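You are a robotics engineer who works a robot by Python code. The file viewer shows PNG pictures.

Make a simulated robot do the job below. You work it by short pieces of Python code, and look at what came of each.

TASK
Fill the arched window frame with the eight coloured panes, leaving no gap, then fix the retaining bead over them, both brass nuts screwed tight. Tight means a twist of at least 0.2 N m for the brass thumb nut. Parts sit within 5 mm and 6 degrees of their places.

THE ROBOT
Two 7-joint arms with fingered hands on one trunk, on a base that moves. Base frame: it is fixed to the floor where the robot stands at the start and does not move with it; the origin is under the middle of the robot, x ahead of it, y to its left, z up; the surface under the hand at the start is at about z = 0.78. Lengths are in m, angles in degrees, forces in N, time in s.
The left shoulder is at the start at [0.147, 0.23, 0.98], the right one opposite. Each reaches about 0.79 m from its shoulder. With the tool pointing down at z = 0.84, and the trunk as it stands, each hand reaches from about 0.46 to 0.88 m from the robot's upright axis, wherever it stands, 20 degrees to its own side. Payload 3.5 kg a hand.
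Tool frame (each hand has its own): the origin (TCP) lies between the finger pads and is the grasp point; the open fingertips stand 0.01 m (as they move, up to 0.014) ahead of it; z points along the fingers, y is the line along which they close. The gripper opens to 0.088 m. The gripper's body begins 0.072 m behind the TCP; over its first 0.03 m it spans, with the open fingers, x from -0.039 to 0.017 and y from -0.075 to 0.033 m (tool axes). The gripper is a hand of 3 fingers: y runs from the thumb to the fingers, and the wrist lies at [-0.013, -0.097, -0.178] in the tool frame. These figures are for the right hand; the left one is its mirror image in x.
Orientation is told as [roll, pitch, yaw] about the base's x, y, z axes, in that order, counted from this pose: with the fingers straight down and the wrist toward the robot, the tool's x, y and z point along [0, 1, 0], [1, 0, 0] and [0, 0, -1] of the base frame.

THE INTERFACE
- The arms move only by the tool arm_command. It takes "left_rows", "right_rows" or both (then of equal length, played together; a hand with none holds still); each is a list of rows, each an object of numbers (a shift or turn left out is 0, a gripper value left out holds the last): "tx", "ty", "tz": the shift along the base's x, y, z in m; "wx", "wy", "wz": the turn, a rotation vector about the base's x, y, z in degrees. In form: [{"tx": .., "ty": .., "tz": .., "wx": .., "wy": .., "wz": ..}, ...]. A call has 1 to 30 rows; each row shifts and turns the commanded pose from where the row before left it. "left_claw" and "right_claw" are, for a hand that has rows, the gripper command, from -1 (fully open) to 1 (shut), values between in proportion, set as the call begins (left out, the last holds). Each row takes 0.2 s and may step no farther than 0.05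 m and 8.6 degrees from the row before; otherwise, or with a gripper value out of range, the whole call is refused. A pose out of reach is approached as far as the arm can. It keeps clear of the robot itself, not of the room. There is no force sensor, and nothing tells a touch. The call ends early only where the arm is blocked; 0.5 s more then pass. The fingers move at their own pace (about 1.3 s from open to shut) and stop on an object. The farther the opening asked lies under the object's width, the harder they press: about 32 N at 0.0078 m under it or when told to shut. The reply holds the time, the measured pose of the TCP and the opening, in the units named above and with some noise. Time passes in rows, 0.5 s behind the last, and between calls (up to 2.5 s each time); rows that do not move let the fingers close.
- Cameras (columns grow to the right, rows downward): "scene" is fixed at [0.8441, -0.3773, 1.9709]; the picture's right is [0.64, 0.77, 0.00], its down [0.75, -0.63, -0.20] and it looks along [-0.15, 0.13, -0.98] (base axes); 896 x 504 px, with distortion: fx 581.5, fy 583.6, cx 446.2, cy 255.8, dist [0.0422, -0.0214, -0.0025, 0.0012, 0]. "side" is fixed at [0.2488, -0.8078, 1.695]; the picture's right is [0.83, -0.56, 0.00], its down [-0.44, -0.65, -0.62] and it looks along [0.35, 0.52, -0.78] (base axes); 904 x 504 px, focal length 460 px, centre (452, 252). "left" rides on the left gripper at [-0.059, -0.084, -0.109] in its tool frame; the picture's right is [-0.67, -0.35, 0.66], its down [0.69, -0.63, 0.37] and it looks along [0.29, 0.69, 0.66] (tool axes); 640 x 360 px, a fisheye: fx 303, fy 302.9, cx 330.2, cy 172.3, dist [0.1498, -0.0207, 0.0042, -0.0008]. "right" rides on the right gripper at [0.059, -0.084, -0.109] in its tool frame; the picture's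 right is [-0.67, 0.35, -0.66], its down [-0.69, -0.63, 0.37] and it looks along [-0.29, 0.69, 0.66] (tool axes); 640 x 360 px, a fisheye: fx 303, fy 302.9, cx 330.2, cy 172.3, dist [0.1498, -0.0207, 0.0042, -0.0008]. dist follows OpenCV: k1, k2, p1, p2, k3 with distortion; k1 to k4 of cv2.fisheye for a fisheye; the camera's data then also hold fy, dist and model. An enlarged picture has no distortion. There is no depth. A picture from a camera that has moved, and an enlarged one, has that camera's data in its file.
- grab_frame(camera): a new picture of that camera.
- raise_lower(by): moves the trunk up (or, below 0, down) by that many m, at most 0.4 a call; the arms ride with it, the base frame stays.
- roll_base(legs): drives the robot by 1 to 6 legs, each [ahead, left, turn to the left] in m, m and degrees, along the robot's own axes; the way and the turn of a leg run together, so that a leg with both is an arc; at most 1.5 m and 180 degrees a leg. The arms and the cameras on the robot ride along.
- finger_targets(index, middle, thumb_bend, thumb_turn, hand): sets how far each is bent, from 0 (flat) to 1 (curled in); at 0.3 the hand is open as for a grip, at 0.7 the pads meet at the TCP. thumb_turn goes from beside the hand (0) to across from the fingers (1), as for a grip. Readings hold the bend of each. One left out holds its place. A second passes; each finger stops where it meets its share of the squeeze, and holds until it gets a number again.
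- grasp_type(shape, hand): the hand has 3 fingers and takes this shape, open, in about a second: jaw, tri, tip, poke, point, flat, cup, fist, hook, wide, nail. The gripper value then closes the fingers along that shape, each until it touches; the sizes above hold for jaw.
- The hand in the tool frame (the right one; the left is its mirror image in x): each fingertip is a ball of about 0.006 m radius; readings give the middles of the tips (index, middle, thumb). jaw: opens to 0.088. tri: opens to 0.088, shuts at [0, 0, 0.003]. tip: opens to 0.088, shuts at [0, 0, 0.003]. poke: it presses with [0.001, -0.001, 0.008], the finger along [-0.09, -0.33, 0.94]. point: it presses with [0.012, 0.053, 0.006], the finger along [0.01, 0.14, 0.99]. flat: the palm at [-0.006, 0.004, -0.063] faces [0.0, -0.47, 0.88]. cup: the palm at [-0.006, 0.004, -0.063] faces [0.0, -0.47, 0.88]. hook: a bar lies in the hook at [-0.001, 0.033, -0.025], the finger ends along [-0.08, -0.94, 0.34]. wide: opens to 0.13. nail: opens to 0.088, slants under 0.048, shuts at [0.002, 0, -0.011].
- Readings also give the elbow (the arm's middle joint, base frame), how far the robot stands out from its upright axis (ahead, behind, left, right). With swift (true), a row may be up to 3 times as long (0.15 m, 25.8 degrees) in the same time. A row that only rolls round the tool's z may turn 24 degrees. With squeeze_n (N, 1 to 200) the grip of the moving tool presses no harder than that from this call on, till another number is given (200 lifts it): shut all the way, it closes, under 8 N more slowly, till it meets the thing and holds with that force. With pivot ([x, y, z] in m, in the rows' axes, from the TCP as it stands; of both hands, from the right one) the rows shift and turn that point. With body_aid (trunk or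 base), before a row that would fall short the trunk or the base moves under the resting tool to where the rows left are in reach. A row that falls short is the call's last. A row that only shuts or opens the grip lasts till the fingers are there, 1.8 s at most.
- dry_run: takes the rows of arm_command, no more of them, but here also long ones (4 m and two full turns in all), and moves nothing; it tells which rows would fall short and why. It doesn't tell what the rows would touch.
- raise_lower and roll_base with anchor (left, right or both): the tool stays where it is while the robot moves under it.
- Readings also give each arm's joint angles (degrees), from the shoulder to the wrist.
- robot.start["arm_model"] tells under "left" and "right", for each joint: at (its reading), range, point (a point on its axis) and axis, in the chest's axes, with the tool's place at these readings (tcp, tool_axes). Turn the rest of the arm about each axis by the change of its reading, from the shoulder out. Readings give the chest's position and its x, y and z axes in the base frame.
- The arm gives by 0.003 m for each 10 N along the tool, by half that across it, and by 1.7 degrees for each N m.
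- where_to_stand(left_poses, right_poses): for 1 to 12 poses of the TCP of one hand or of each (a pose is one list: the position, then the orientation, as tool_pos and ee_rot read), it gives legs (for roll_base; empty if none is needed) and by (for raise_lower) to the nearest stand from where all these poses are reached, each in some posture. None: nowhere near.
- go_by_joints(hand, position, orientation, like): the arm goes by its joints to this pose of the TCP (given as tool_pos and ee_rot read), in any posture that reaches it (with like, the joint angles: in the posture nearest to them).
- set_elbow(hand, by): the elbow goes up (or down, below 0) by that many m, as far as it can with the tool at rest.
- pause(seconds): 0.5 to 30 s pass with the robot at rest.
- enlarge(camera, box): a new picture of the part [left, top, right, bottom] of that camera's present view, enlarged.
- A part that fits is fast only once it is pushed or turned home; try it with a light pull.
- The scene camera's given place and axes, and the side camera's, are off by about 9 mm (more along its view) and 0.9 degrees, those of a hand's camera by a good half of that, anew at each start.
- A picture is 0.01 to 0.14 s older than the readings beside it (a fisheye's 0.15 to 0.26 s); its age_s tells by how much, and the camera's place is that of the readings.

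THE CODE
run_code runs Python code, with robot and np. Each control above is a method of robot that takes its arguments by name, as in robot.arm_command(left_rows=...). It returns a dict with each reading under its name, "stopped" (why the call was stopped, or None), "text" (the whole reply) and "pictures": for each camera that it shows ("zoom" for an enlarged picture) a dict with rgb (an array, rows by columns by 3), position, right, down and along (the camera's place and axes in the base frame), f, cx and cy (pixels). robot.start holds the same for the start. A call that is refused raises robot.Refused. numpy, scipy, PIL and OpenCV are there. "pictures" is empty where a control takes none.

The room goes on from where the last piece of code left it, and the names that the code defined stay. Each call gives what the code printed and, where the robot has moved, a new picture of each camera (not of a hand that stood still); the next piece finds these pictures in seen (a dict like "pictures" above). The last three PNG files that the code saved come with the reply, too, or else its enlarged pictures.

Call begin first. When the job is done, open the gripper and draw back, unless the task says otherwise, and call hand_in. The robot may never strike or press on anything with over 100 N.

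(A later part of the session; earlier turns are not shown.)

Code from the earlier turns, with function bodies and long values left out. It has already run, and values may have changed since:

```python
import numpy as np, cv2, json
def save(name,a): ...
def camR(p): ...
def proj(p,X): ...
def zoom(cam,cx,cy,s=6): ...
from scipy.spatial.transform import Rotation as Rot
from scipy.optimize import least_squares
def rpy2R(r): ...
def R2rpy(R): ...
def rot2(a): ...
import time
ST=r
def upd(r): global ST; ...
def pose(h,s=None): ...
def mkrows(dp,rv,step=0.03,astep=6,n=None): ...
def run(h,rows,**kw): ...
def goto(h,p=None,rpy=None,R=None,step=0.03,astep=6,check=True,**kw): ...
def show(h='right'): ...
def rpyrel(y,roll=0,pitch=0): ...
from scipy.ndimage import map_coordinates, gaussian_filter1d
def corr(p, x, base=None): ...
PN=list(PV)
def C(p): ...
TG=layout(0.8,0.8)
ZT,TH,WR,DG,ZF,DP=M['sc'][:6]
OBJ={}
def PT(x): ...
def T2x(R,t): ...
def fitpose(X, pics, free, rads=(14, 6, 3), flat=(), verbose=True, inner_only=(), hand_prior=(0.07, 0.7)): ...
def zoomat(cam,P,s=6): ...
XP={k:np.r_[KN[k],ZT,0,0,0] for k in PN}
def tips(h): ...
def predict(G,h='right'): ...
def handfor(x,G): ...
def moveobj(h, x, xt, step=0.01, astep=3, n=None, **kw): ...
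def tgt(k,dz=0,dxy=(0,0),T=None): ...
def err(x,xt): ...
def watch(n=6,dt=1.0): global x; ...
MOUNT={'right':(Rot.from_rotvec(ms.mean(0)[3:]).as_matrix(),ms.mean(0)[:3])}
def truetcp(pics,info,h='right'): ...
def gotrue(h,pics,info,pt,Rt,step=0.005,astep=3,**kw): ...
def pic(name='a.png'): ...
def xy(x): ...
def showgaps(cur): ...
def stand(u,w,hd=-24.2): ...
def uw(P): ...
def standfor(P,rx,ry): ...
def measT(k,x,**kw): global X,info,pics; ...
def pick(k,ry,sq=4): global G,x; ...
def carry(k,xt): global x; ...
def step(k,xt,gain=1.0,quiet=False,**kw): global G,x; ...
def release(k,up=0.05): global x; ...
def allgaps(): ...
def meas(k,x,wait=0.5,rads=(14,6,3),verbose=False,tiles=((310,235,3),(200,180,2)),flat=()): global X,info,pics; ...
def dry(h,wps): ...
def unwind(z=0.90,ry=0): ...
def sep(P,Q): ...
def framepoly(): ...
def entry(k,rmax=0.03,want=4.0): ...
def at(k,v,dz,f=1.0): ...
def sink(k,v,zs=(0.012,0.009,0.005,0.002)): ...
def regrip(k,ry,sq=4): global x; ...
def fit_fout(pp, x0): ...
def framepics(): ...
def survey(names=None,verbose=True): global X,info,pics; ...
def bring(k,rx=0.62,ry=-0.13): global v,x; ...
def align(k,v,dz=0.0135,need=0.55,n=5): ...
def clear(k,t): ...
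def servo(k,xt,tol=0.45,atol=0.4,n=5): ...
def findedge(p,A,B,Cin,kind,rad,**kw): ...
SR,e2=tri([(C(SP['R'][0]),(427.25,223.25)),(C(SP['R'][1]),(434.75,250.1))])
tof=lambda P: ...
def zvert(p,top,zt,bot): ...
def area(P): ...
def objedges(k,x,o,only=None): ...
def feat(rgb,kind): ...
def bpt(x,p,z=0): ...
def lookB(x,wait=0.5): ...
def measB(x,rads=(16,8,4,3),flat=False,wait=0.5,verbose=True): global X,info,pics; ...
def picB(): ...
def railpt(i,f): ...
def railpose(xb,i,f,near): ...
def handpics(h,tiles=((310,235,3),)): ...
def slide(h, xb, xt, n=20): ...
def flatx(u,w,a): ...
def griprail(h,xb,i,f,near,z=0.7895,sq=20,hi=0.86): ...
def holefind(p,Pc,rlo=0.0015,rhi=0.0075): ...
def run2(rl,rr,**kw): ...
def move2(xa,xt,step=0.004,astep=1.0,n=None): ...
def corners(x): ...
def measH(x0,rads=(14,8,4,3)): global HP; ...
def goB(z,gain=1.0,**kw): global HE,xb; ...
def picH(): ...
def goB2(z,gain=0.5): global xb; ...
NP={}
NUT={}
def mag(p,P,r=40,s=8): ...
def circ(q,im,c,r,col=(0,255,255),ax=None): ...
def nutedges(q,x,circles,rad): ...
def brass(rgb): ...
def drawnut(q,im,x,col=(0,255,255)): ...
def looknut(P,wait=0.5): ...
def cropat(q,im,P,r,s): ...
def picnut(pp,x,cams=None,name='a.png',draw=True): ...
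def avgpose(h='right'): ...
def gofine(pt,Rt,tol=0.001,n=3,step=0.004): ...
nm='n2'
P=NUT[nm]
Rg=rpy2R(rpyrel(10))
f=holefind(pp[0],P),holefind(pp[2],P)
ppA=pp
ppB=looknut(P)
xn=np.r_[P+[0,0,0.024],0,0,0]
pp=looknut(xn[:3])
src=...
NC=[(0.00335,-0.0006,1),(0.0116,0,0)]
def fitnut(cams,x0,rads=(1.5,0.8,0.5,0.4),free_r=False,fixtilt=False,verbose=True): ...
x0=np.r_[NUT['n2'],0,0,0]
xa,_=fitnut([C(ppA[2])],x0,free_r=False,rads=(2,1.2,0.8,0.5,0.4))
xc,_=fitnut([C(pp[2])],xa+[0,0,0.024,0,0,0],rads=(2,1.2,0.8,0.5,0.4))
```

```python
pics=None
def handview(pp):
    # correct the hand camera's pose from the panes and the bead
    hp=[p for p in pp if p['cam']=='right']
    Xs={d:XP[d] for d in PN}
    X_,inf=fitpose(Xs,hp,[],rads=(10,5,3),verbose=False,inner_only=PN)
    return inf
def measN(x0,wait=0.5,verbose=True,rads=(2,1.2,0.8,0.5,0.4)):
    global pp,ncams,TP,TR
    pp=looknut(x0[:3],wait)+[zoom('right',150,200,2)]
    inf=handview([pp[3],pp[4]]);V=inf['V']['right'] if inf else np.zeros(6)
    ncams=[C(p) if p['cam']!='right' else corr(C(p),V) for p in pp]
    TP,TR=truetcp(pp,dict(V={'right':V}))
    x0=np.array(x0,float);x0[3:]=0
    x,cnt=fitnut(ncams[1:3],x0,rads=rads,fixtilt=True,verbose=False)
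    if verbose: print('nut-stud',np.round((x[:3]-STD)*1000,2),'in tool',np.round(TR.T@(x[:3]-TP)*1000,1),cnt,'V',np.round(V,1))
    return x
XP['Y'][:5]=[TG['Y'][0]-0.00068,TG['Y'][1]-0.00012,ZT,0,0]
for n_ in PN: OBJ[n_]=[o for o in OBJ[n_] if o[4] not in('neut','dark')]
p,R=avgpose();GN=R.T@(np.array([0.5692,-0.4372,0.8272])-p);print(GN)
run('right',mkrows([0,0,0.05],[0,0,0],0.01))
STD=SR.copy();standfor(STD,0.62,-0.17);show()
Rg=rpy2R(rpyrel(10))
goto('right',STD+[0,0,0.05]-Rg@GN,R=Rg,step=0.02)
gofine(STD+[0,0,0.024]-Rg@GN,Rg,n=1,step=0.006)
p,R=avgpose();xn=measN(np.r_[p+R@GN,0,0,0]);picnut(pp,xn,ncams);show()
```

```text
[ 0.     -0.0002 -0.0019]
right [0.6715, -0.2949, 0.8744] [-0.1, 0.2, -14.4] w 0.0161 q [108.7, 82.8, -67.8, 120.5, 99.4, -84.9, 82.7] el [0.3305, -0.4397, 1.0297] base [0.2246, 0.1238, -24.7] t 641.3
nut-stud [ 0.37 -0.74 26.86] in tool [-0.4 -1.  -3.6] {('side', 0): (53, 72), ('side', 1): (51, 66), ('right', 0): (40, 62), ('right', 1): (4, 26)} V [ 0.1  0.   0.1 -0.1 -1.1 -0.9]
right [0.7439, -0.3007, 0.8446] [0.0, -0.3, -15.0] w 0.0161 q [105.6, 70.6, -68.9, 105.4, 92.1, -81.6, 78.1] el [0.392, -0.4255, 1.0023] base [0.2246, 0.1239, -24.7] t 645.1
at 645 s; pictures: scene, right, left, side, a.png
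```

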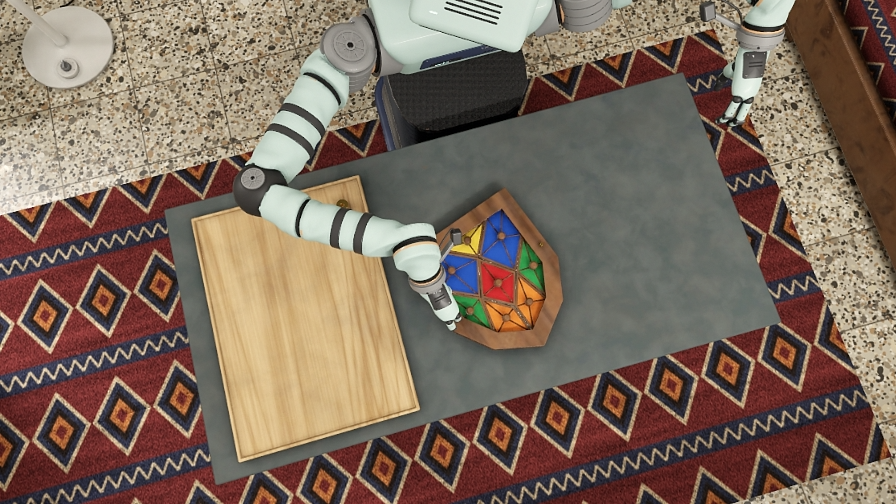

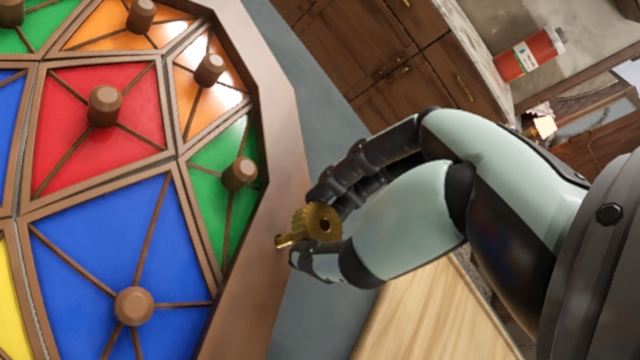

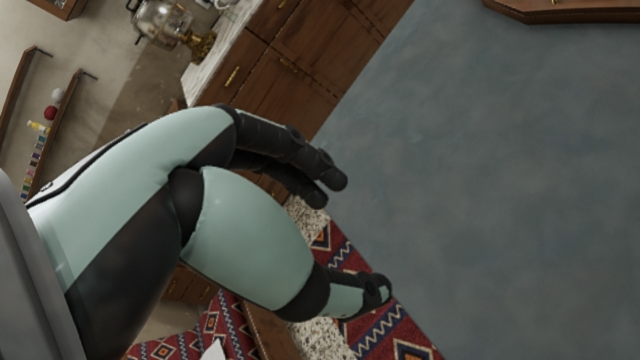

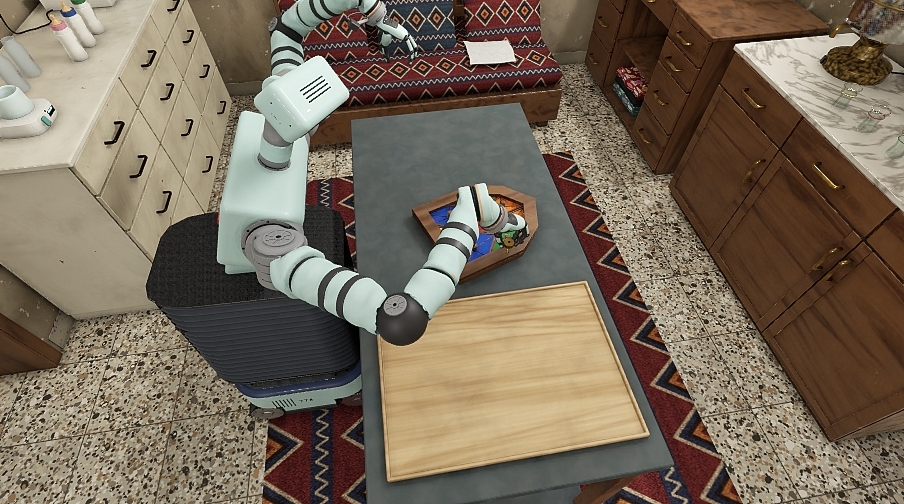

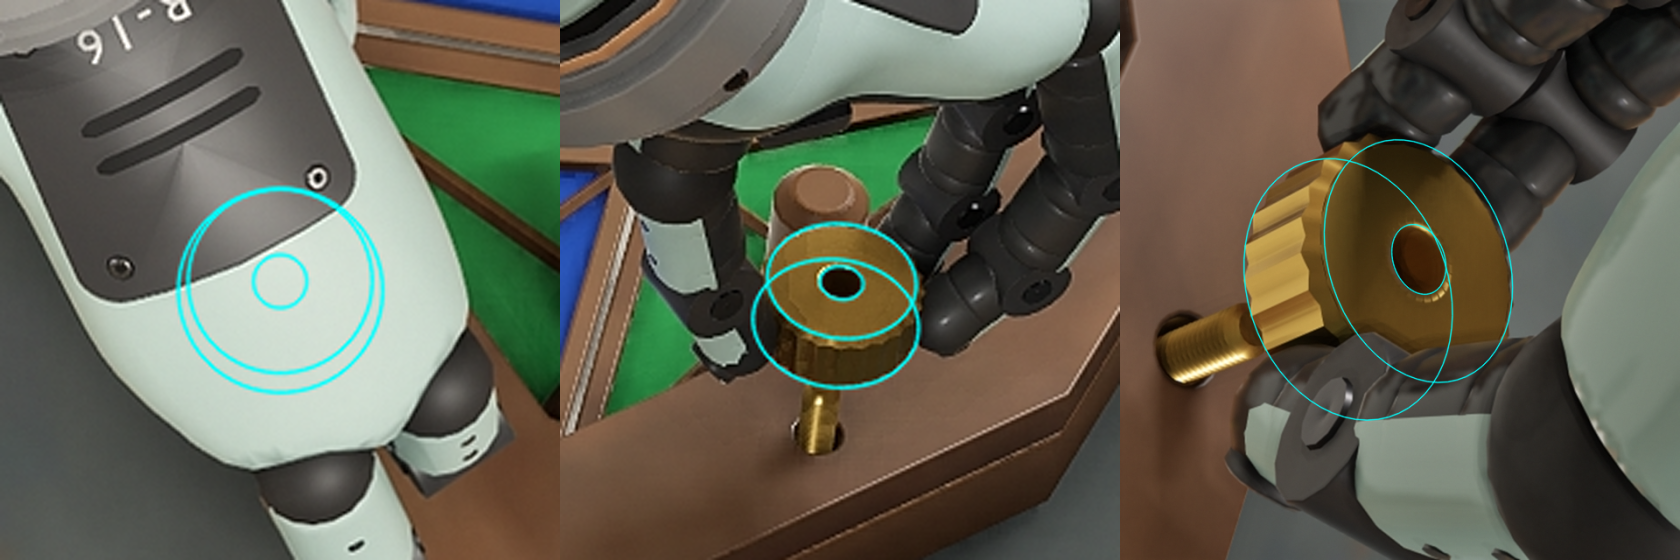

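```python
def stepN(dz,gain=0.85,step=0.0015,lat=True):
    global xn
    e=STD+[0,0,dz]-xn[:3];d=e*[gain*lat,gain*lat,1.0]
    rv=Rot.from_matrix(rpy2R([0,0,R2rpy(TR)[2]])@TR.T).as_rotvec(degrees=True)*0.5
    run('right',mkrows(d,rv,step,1));xn=measN(np.r_[xn[:3]+d,0,0,0]);return (xn[:3]-STD)*1000
e=stepN(0.020)
for i in range(4):
    if np.hypot(e[0],e[1])<0.45 and e[2]<19.5:break
    e=stepN(0.0185,0.7)
e=stepN(0.0165,0.6);e=stepN(0.0145,0.5)
print(R2rpy(TR),TP);picnut(pp,xn,ncams)
```

```text
nut-stud [ 0.86  0.22 19.14] in tool [-0.4 -1.  -3.6] {('side', 0): (49, 72), ('side', 1): (48, 64), ('right', 0): (42, 62), ('right', 1): (4, 28)} V [ 0.1  0.   0.  -0.6  0.3 -0.2]
nut-stud [-0.32  0.73 18.61] in tool [-0.3 -1.1 -3.7] {('side', 0): (47, 72), ('side', 1): (46, 71), ('right', 0): (40, 62), ('right', 1): (5, 28)} V [ 0.1 -0.   0.1 -0.3 -0.2 -0.4]
nut-stud [-0.29  0.75 18.61] in tool [-0.3 -1.  -3.7] {('side', 0): (55, 72), ('side', 1): (44, 71), ('right', 0): (44, 64), ('right', 1): (4, 26)} V [ 0.1 -0.   0.1 -0.3 -0.2 -0.5]
nut-stud [ 0.36  0.   18.95] in tool [-0.4 -1.  -3.6] {('side', 0): (50, 72), ('side', 1): (46, 68), ('right', 0): (41, 63), ('right', 1): (4, 27)} V [ 0.   0.   0.  -0.1 -0.1 -0.5]
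nut-stud [ 0.7  -0.84 16.71] in tool [-0.3 -1.1 -3.7] {('side', 0): (51, 72), ('side', 1): (48, 71), ('right', 0): (43, 65), ('right', 1): (4, 28)} V [ 0.  -0.   0.  -0.2 -0.2 -0.8]
nut-stud [-0.45 -0.56 14.66] in tool [-0.4 -1.  -3.7] {('side', 0): (58, 72), ('side', 1): (46, 65), ('right', 0): (42, 64), ('right', 1): (4, 28)} V [0.1 0.  0.1 0.5 1.2 0.9]
[ -0.297    0.016  -14.9066] [ 0.7437 -0.3009  0.8317]
at 652 s; pictures: scene, right, side, a.png
```

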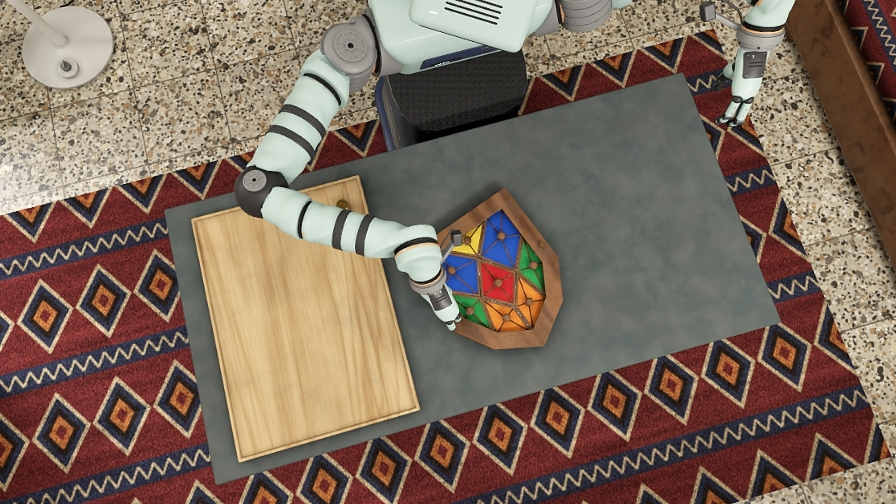

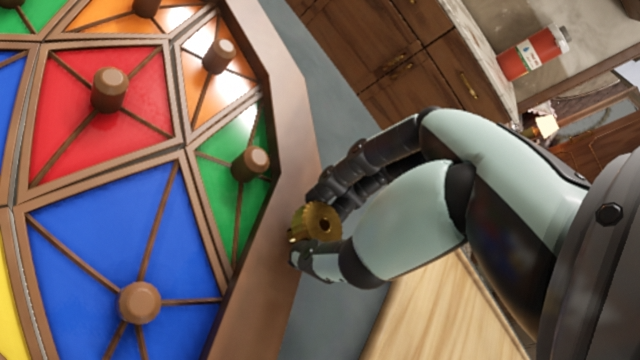

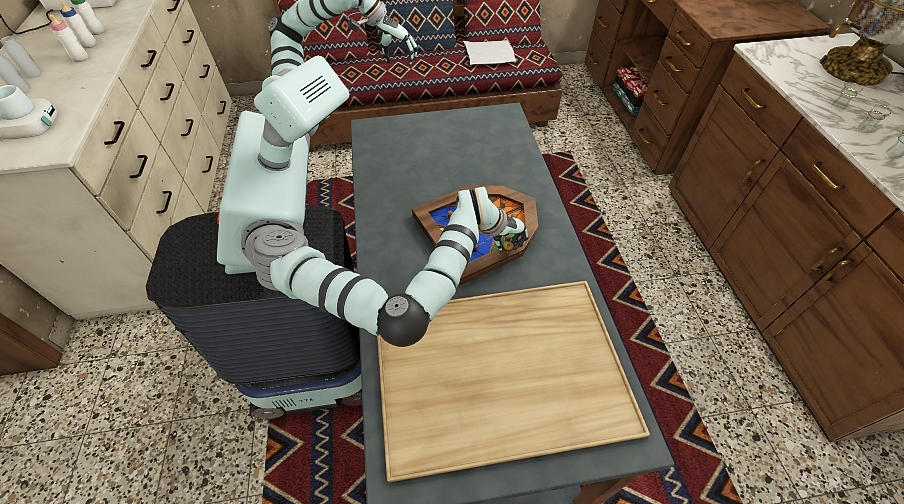

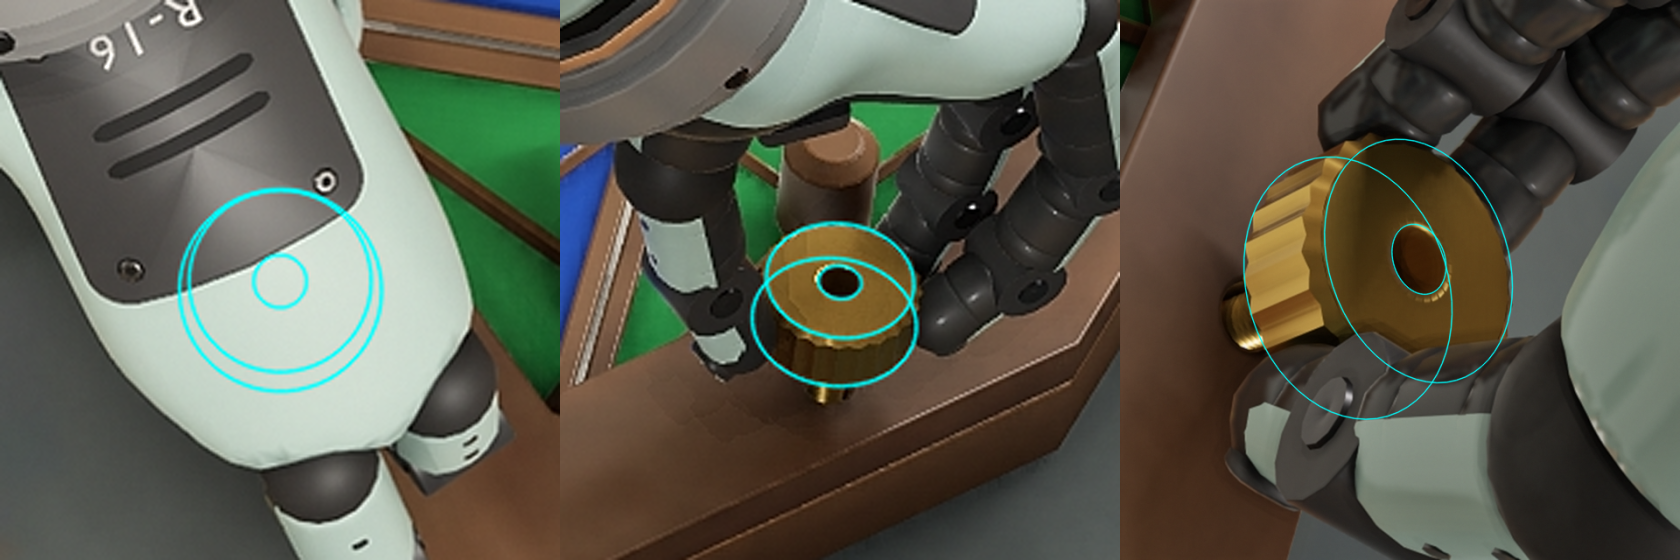

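```python
for i in range(4):
    z0=xn[2]-STD[2];e=stepN(z0-0.0015,0.5);print(TP)
    if e[2]>(z0-0.0005)*1000: break
picnut(pp,xn,ncams)
```

```text
nut-stud [-0.54  0.59 12.85] in tool [-0.2 -1.  -3.9] {('side', 0): (43, 72), ('side', 1): (43, 68), ('right', 0): (37, 57), ('right', 1): (7, 23)} V [ 0.   0.  -0.  -0.1 -0.2  1.3]
[ 0.7435 -0.3     0.8297]
nut-stud [-0.29  0.   11.47] in tool [-0.3 -1.  -3.7] {('side', 0): (55, 72), ('side', 1): (46, 66), ('right', 0): (39, 61), ('right', 1): (5, 31)} V [ 0.1 -0.   0.1 -0.9  0.4 -0.3]
[ 0.7438 -0.3004  0.8284]
nut-stud [-0.03  0.22 10.27] in tool [-0.3 -1.  -3.7] {('side', 0): (50, 72), ('side', 1): (43, 66), ('right', 0): (40, 60), ('right', 1): (4, 24)} V [-0.  -0.   0.   0.4  0.1 -0.8]
[ 0.7441 -0.3002  0.8273]
nut-stud [-0.3  -0.4   8.71] in tool [-0.6 -1.1 -3.6] {('side', 0): (63, 72), ('side', 1): (44, 63), ('right', 0): (55, 68), ('right', 1): (8, 39)} V [ 0.  -0.   0.1 -0.1  0.5 -0.4]
[ 0.744  -0.3006  0.8258]
at 656 s; pictures: scene, right, side, a.png
```

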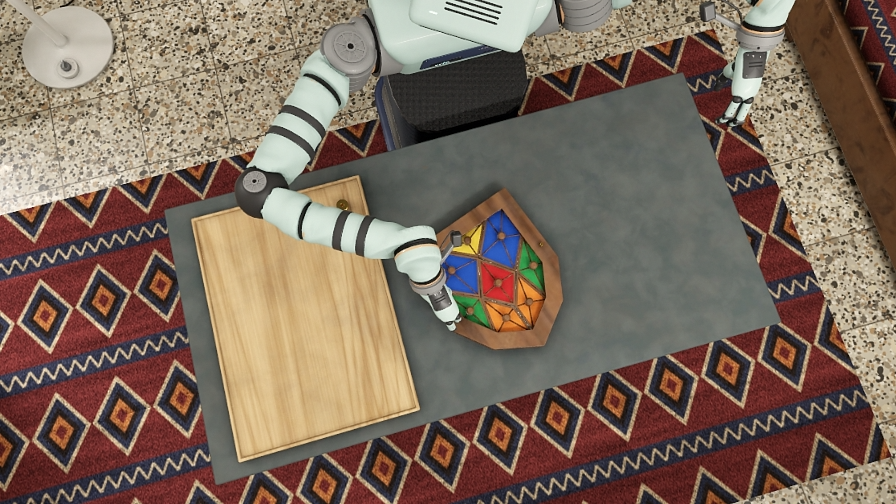

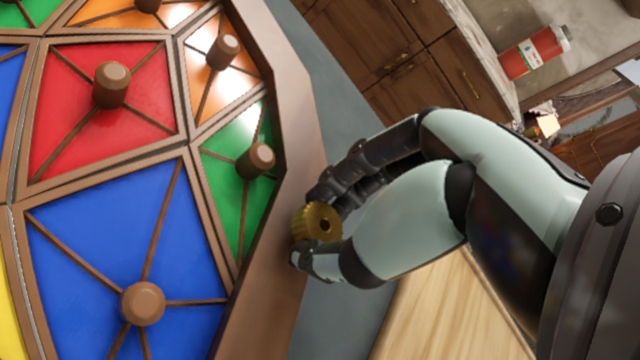

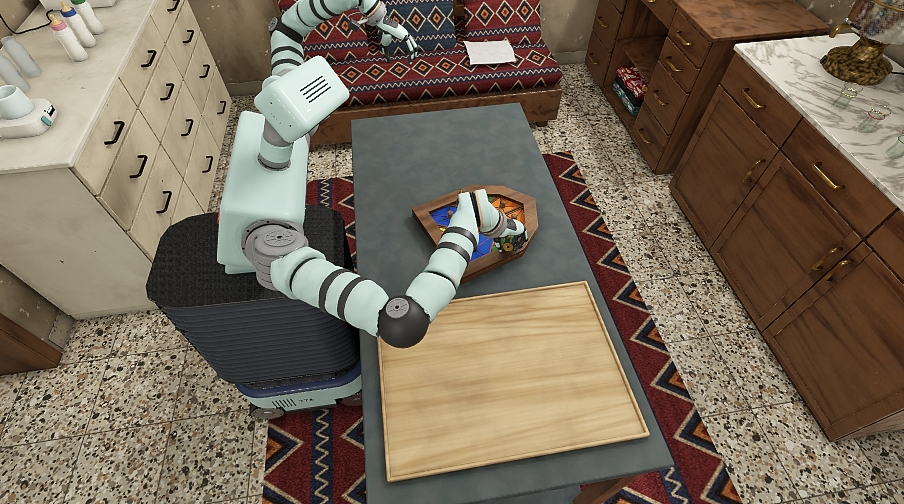

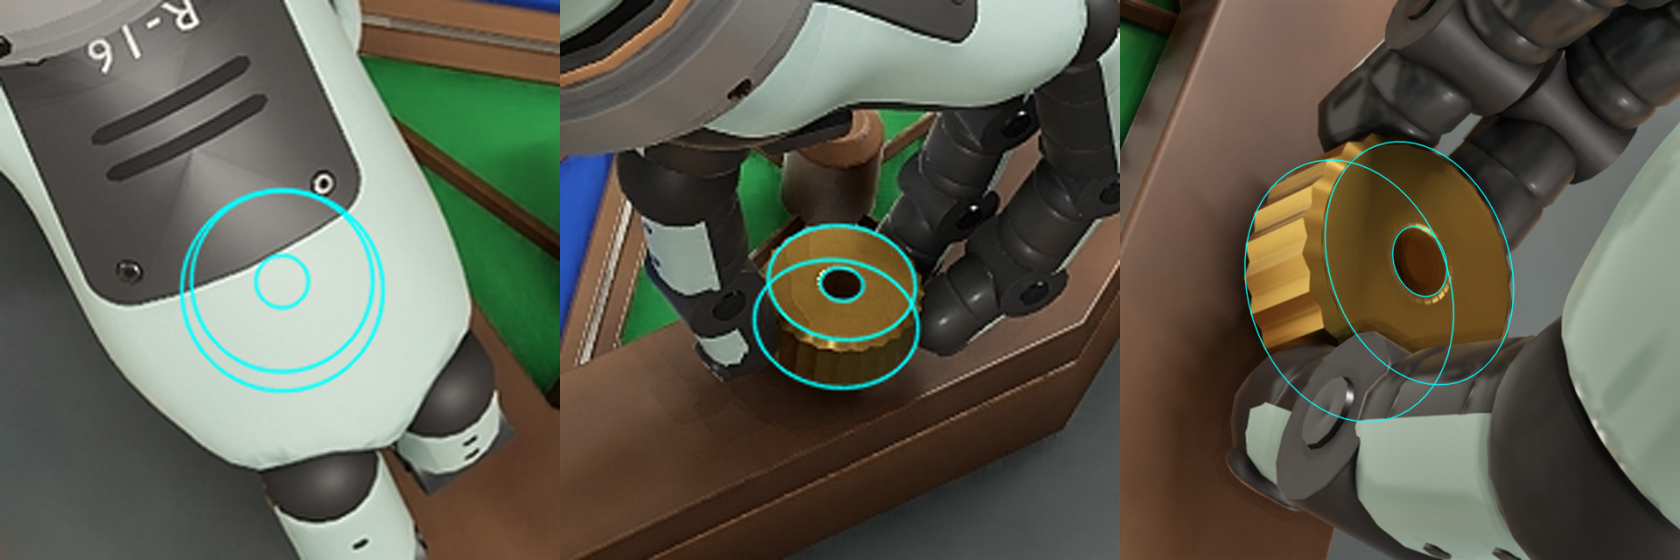

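```python
for i in range(5):
    z0=xn[2]-STD[2];e=stepN(z0-0.0013,0.5);print(TP)
    if e[2]>(z0-0.0004)*1000 or e[2]<3.5: break
picnut(pp,xn,ncams);print(ST['right_fingertips'])
```

```text
nut-stud [-0.34 -0.41  8.68] in tool [-0.6 -0.9 -3.9] {('side', 0): (55, 72), ('side', 1): (44, 62), ('right', 0): (51, 69), ('right', 1): (10, 43)} V [ 0.1 -0.   0.   0.6  0.3 -0.2]
[ 0.7437 -0.3005  0.8254]
[[0.0071, 0.0141, 0.0034], [-0.0074, 0.0139, 0.0033], [0.0005, -0.0174, 0.0027]]
at 657 s; pictures: scene, side, a.png
```

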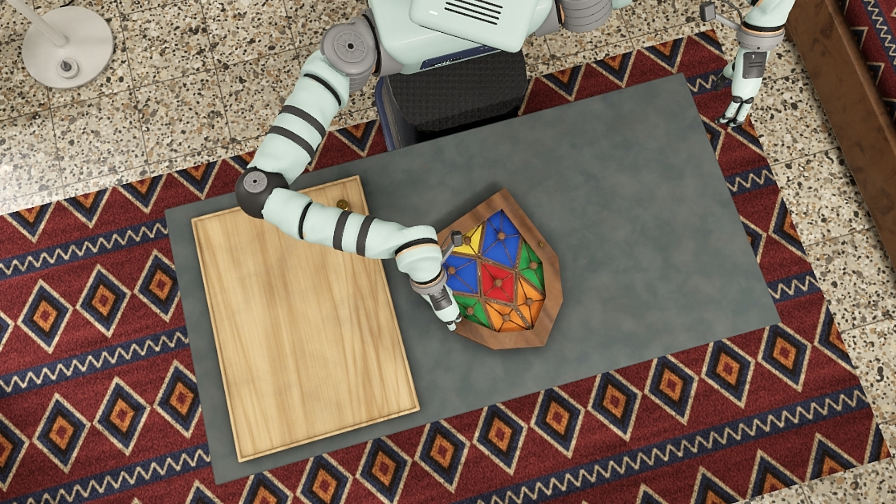

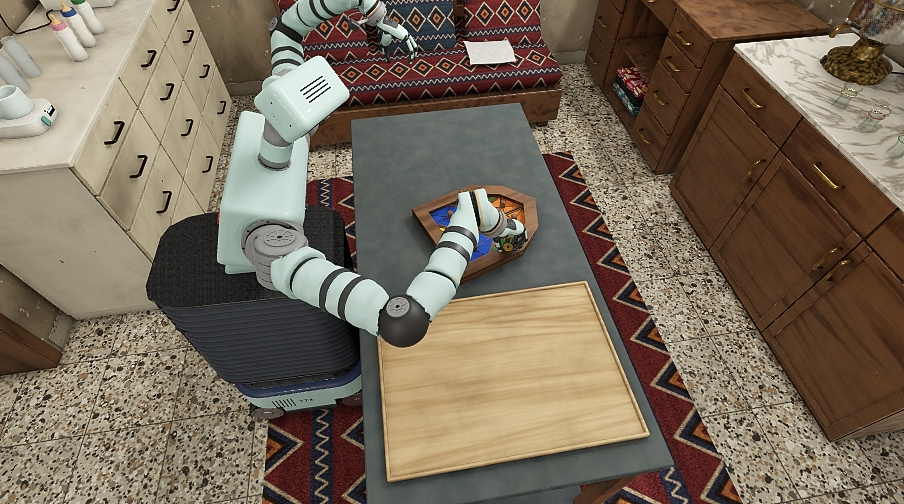

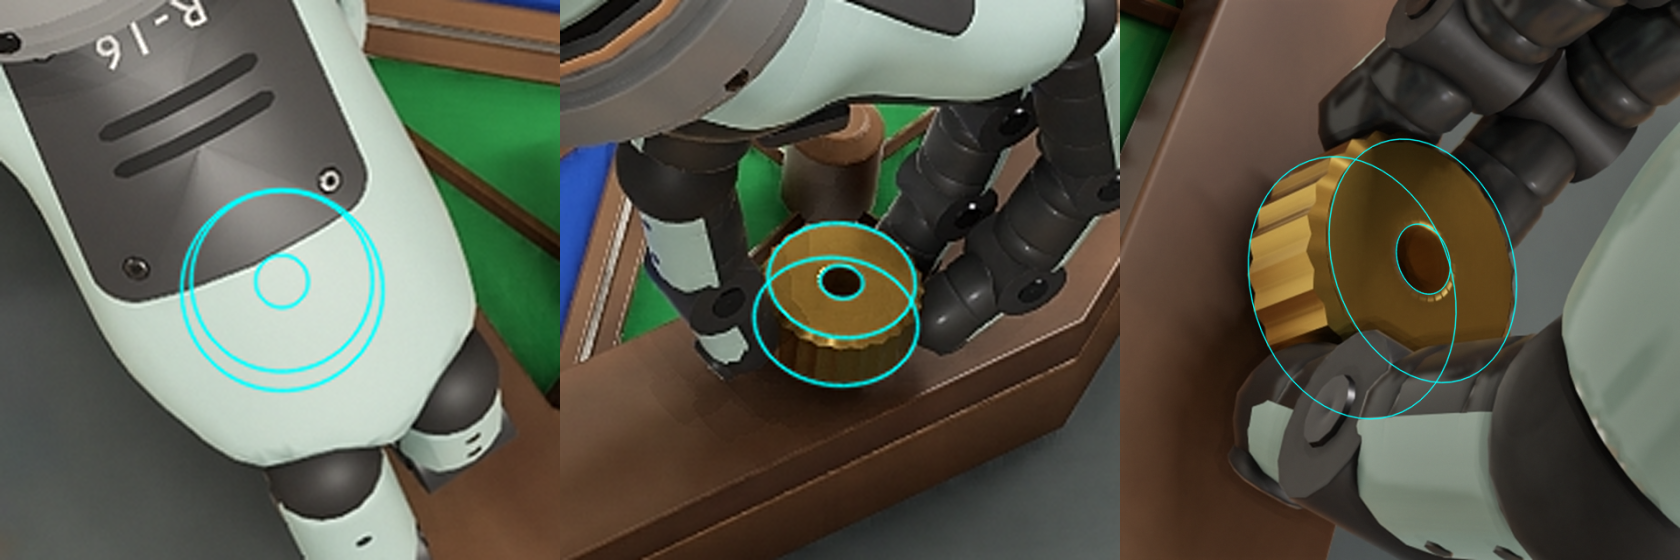

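```python
def twist(a,dz=0.0,astep=6,**kw):
    c=STD[:2]-TP[:2];d=c-rot2(a)@c
    return run('right',mkrows(np.r_[d,dz],[0,0,a],0.01,astep),**kw)
twist(-60,-0.0003,5);show()
xn=measN(xn);print(TP,R2rpy(TR),ST['right_fingertips']);picnut(pp,xn,ncams)
```

```text
right [0.7437, -0.3001, 0.8243] [-0.5, 0.2, -75.3] w 0.017 q [121.7, 54.6, -90.2, 94.5, 112.1, -119.6, 156.0] el [0.4649, -0.3671, 1.0414] base [0.2246, 0.1239, -24.7] t 660.2
nut-stud [-0.17 -0.41  8.5 ] in tool [-0.9 -0.4 -3.9] {('side', 0): (72, 72), ('side', 1): (48, 65), ('right', 0): (71, 72), ('right', 1): (6, 46)} V [-0.1  0.1  0.  -0.5 -0.3 -1.2]
[ 0.7439 -0.301   0.8253] [ -0.4731   0.0516 -75.3524] [[0.0071, 0.0141, 0.0034], [-0.0073, 0.0142, 0.0029], [-0.0006, -0.0182, 0.002]]
at 661 s; pictures: scene, right, side, a.png
```

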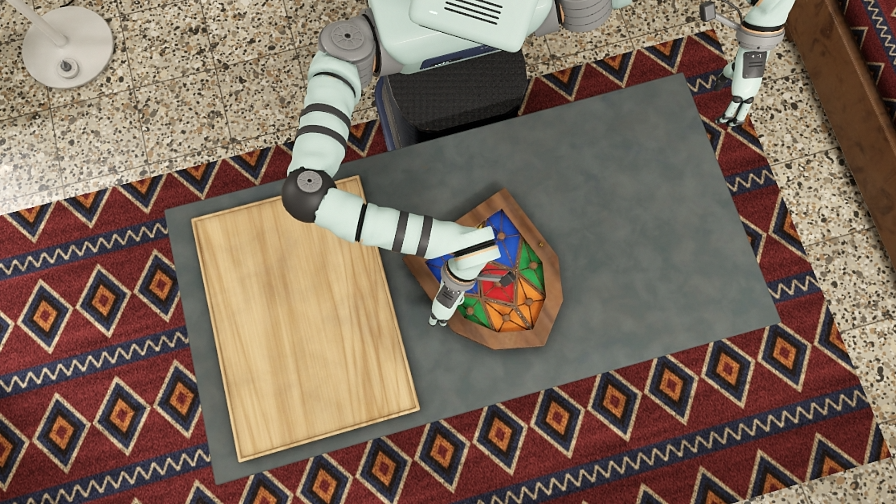

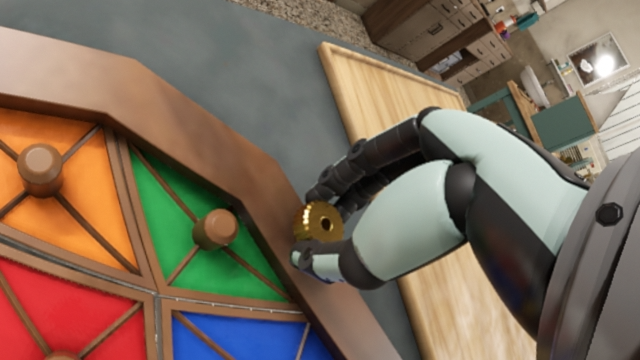

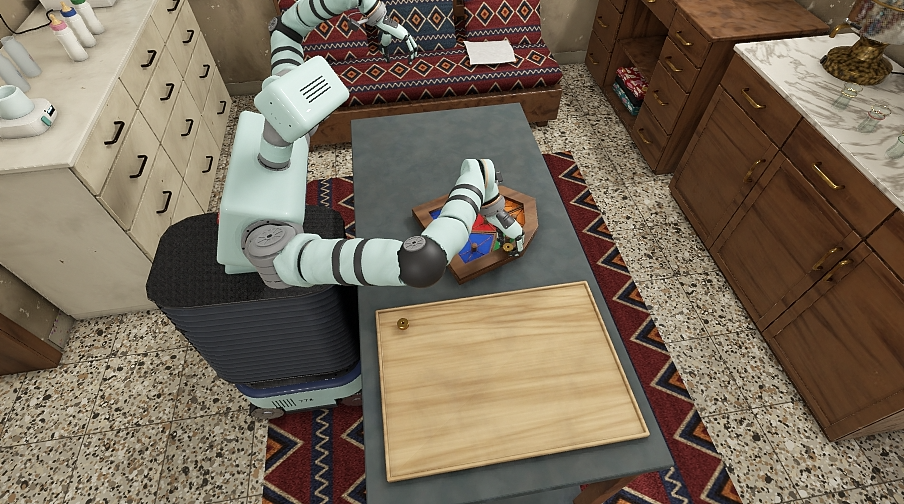

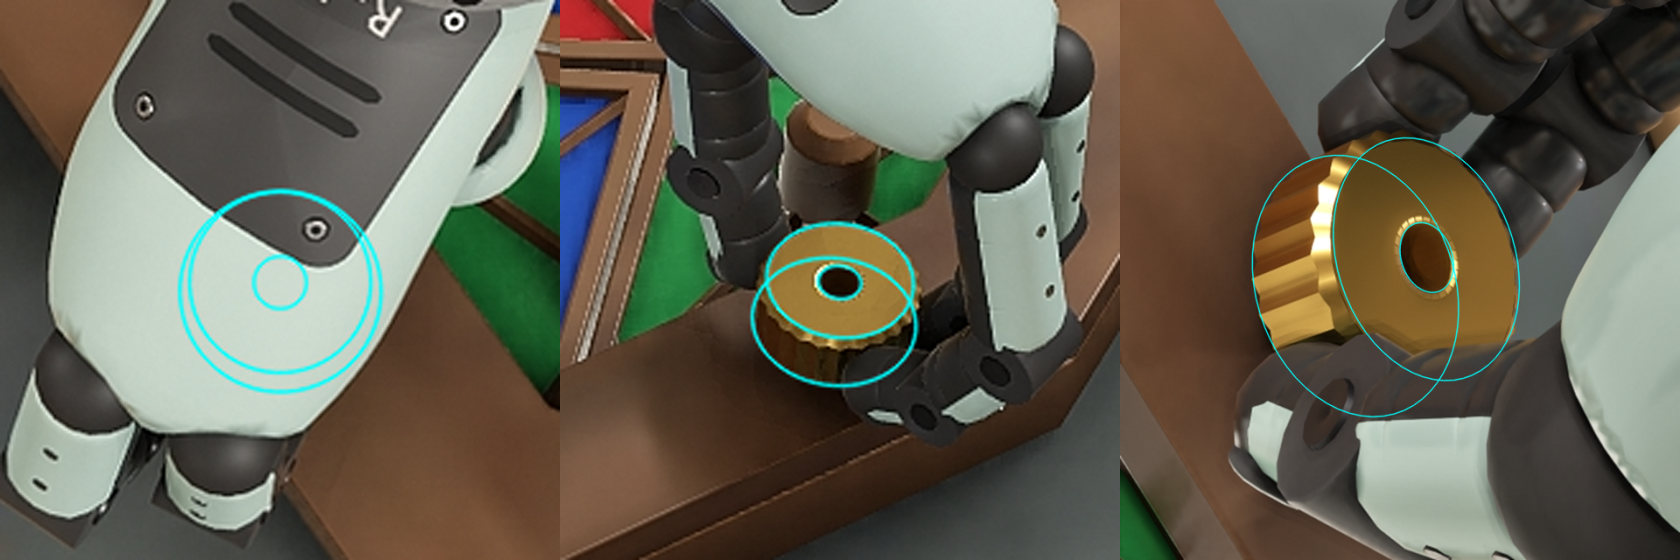

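```python
GN=np.array([-0.0002,-0.0012,-0.0033]);YA,YB=70,-50
def measT2(wait=0.5):
    global TP,TR
    upd(robot.pause(seconds=wait));ph=[zoom('right',230,190,2),zoom('right',150,200,2)]
    inf=handview(ph)
    if inf is None or np.abs(inf['V']['right'][3:]).max()>2.5: TP,TR=avgpose();print('  (readings)')
    else: TP,TR=truetcp(ph,inf)
    return TP,TR
def swing(ry,zn,astep=8):
    # open hand to this yaw, centred on the nut
    Rg=rpy2R(rpyrel(ry));pt=np.r_[STD[:2],zn]-Rg@GN
    run('right',mkrows(pt-TP,Rot.from_matrix(Rg@TR.T).as_rotvec(degrees=True),0.01,astep))
    for i in range(3):
        measT2();e=pt-TP
        if np.abs(e).max()<0.0009:break
        run('right',mkrows(e*0.75,Rot.from_matrix(Rg@TR.T).as_rotvec(degrees=True)*0.5,0.002,1))
    return e
def stroke(sq=6,pitch=0.001,ya=None,yb=None):
    global xn
    ya=YA if ya is None else ya;yb=YB if yb is None else yb
    run('right',[dict(tx=0)]*2,right_claw=0.12)
    e=swing(ya,xn[2])
    run('right',[dict(tx=0)]*3,right_claw=1,squeeze_n=sq);t0=ST['right_fingertips']
    twist(yb-ya,-pitch*(ya-yb)/360,6)
    xn=measN(xn,verbose=False,rads=(1.5,0.8,0.5,0.4))
    print('centred',np.round(e*1000,1),'nut',np.round((xn[:3]-STD)*1000,2),'in tool',np.round(TR.T@(xn[:3]-TP)*1000,1),'yaw',round(R2rpy(TR)[2],1),ST['right_fingertips'])
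print(dry('right',[(TP,rpyrel(70)),(TP,rpyrel(-50))]))
for i in range(3):stroke()
picnut(pp,xn,ncams);show()
```

```text
(14, 'every row is in reach')
centred [0.6 0.6 0.6] nut [-0.19 -0.4   8.22] in tool [-1.3 -0.6 -2.9] yaw -74.7 [[0.0077, 0.0136, 0.0029], [-0.0071, 0.014, 0.0033], [0.0002, -0.017, 0.0016]]
centred [ 0.3 -0.6 -0.2] nut [-0.17 -0.43  7.89] in tool [-0.9 -0.8 -1.8] yaw -74.9 [[0.0075, 0.014, 0.0043], [-0.0078, 0.0143, 0.0026], [-0.0003, -0.0181, 0.0022]]
centred [ 0.3 -0.4  0.1] nut [-0.16 -0.42  7.62] in tool [-1.7 -1.1 -1.9] yaw -74.3 [[0.0072, 0.0132, 0.0037], [-0.0085, 0.014, 0.0029], [-0.0009, -0.0184, 0.0027]]
right [0.7438, -0.3015, 0.8271] [-0.3, 0.1, -74.2] w 0.016 q [123.1, 55.2, -91.4, 95.2, 111.6, -117.7, 154.4] el [0.4654, -0.3659, 1.0451] base [0.2246, 0.1239, -24.7] t 700.8
at 701 s; pictures: scene, side, a.png
```

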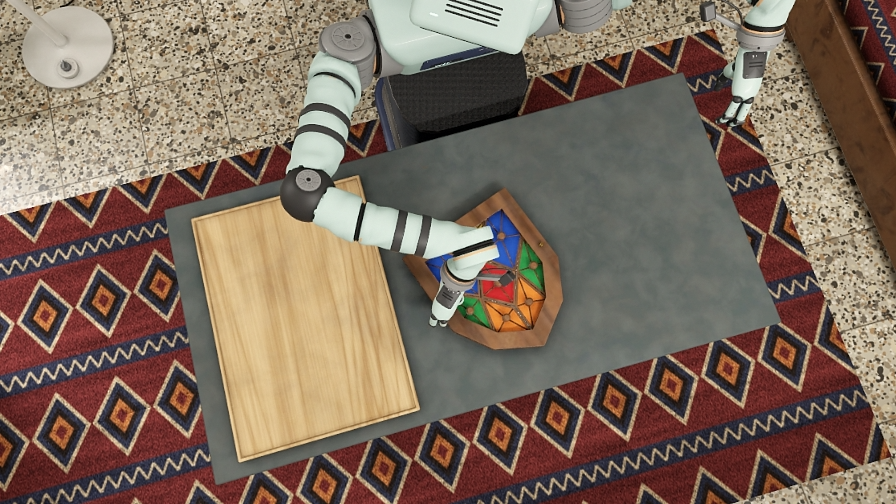

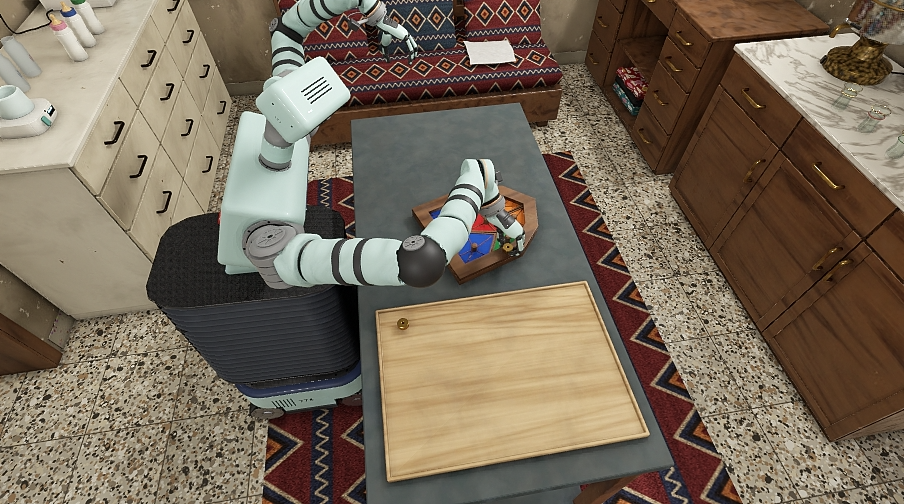

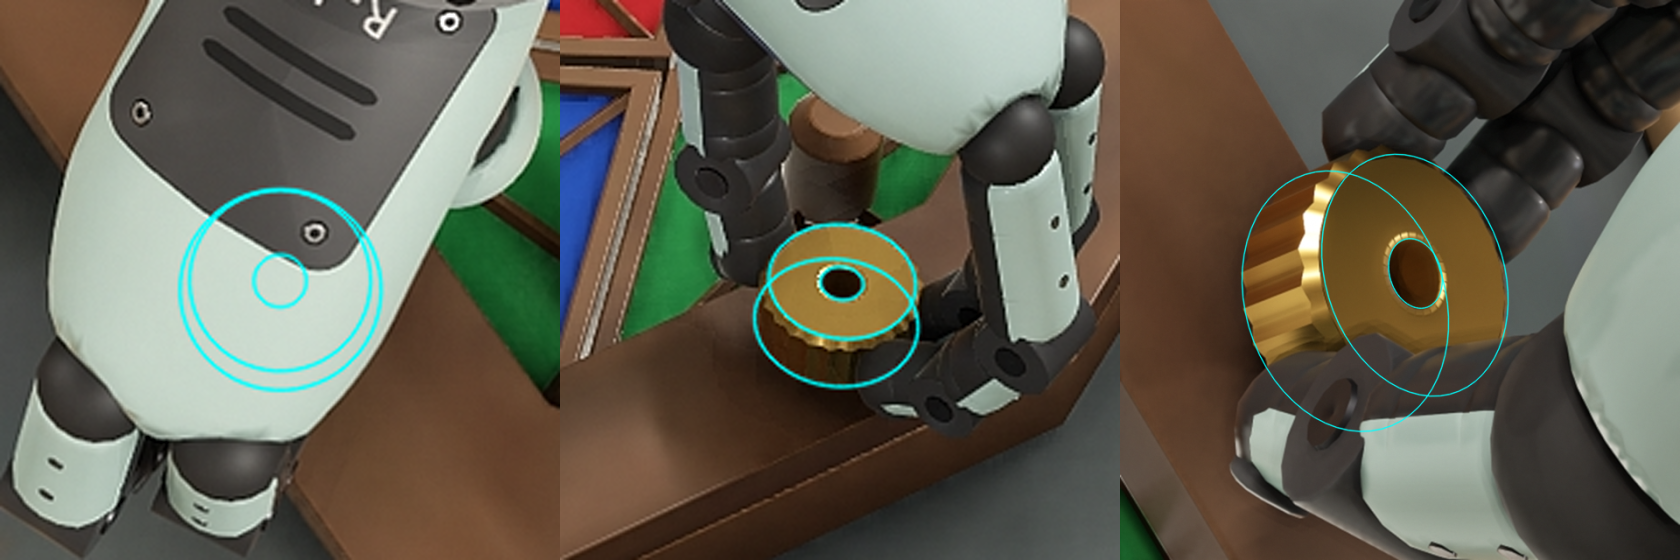

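```python
def strokes(n,**kw):
    for i in range(n):
        z0=xn[2];stroke(**kw)
        if np.hypot(*(xn[:2]-STD[:2]))>0.0015: print('off axis');return False
        if z0-xn[2]<0.00012: print('stopped sinking');return True
    return False
t0=time.time();print(strokes(9),time.time()-t0);picnut(pp,xn,ncams);show()
```

```text
centred [ 0.4 -0.4 -0.4] nut [-0.15 -0.42  7.27] in tool [-0.1 -0.7 -2.1] yaw -74.7 [[0.0081, 0.014, 0.0028], [-0.0074, 0.0145, 0.002], [0.0002, -0.0169, 0.0028]]
centred [0.8 0.3 0.4] nut [-0.19 -0.43  6.93] in tool [-0.9 -1.1 -3.1] yaw -74.9 [[0.008, 0.0125, 0.0039], [-0.007, 0.0139, 0.004], [0.0004, -0.0187, 0.0027]]
centred [ 0.8  0.5 -0.4] nut [-0.19 -0.42  6.63] in tool [-1.1 -0.2 -2.8] yaw -74.9 [[0.0079, 0.0144, 0.0043], [-0.0077, 0.0149, 0.0025], [-0.0016, -0.0166, 0.0031]]
centred [-0.5 -0.7  0.9] nut [-0.16 -0.41  6.33] in tool [-0.9 -2.  -2.8] yaw -74.6 [[0.0078, 0.0126, 0.0023], [-0.0073, 0.0126, 0.0035], [0.0003, -0.0187, 0.0015]]
centred [-0.9  0.  -0.6] nut [-0.17 -0.46  6.01] in tool [ 0.6 -1.8 -2.4] yaw -74.9 [[0.006, 0.0134, 0.0042], [-0.0085, 0.0116, 0.0031], [0.0002, -0.0169, 0.002]]
centred [-0.   0.7  0.2] nut [-0.19 -0.45  5.69] in tool [-1.7 -1.4 -2.3] yaw -74.7 [[0.0066, 0.0125, 0.0028], [-0.0086, 0.0138, 0.0042], [0.0, -0.0179, 0.0025]]
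centred [-0.2 -0.5  0.7] nut [-0.15 -0.43  5.37] in tool [-0.2 -1.7 -3.5] yaw -74.7 [[0.0082, 0.0134, 0.0029], [-0.0087, 0.0128, 0.0034], [-0.0012, -0.0182, 0.0022]]
centred [-0.3  0.5  0.5] nut [-0.14 -0.42  5.03] in tool [ 0.4 -1.1 -3.8] yaw -74.7 [[0.0078, 0.0128, 0.0026], [-0.0082, 0.0144, 0.0027], [-0.0003, -0.018, 0.0022]]
centred [-0.3 -0.6  0.2] nut [-0.14 -0.46  4.78] in tool [-0.3 -2.4 -2.7] yaw -74.7 [[0.0077, 0.0127, 0.0031], [-0.007, 0.0121, 0.0025], [-0.002, -0.0191, 0.0021]]
False 388.5635952949524
right [0.745, -0.3026, 0.8224] [-0.3, -0.2, -74.8] w 0.018 q [126.9, 55.1, -97.2, 95.5, 111.5, -113.0, 153.5] el [0.4637, -0.3634, 1.0538] base [0.2246, 0.1239, -24.7] t 817.8
at 818 s; pictures: scene, right, side, a.png
```

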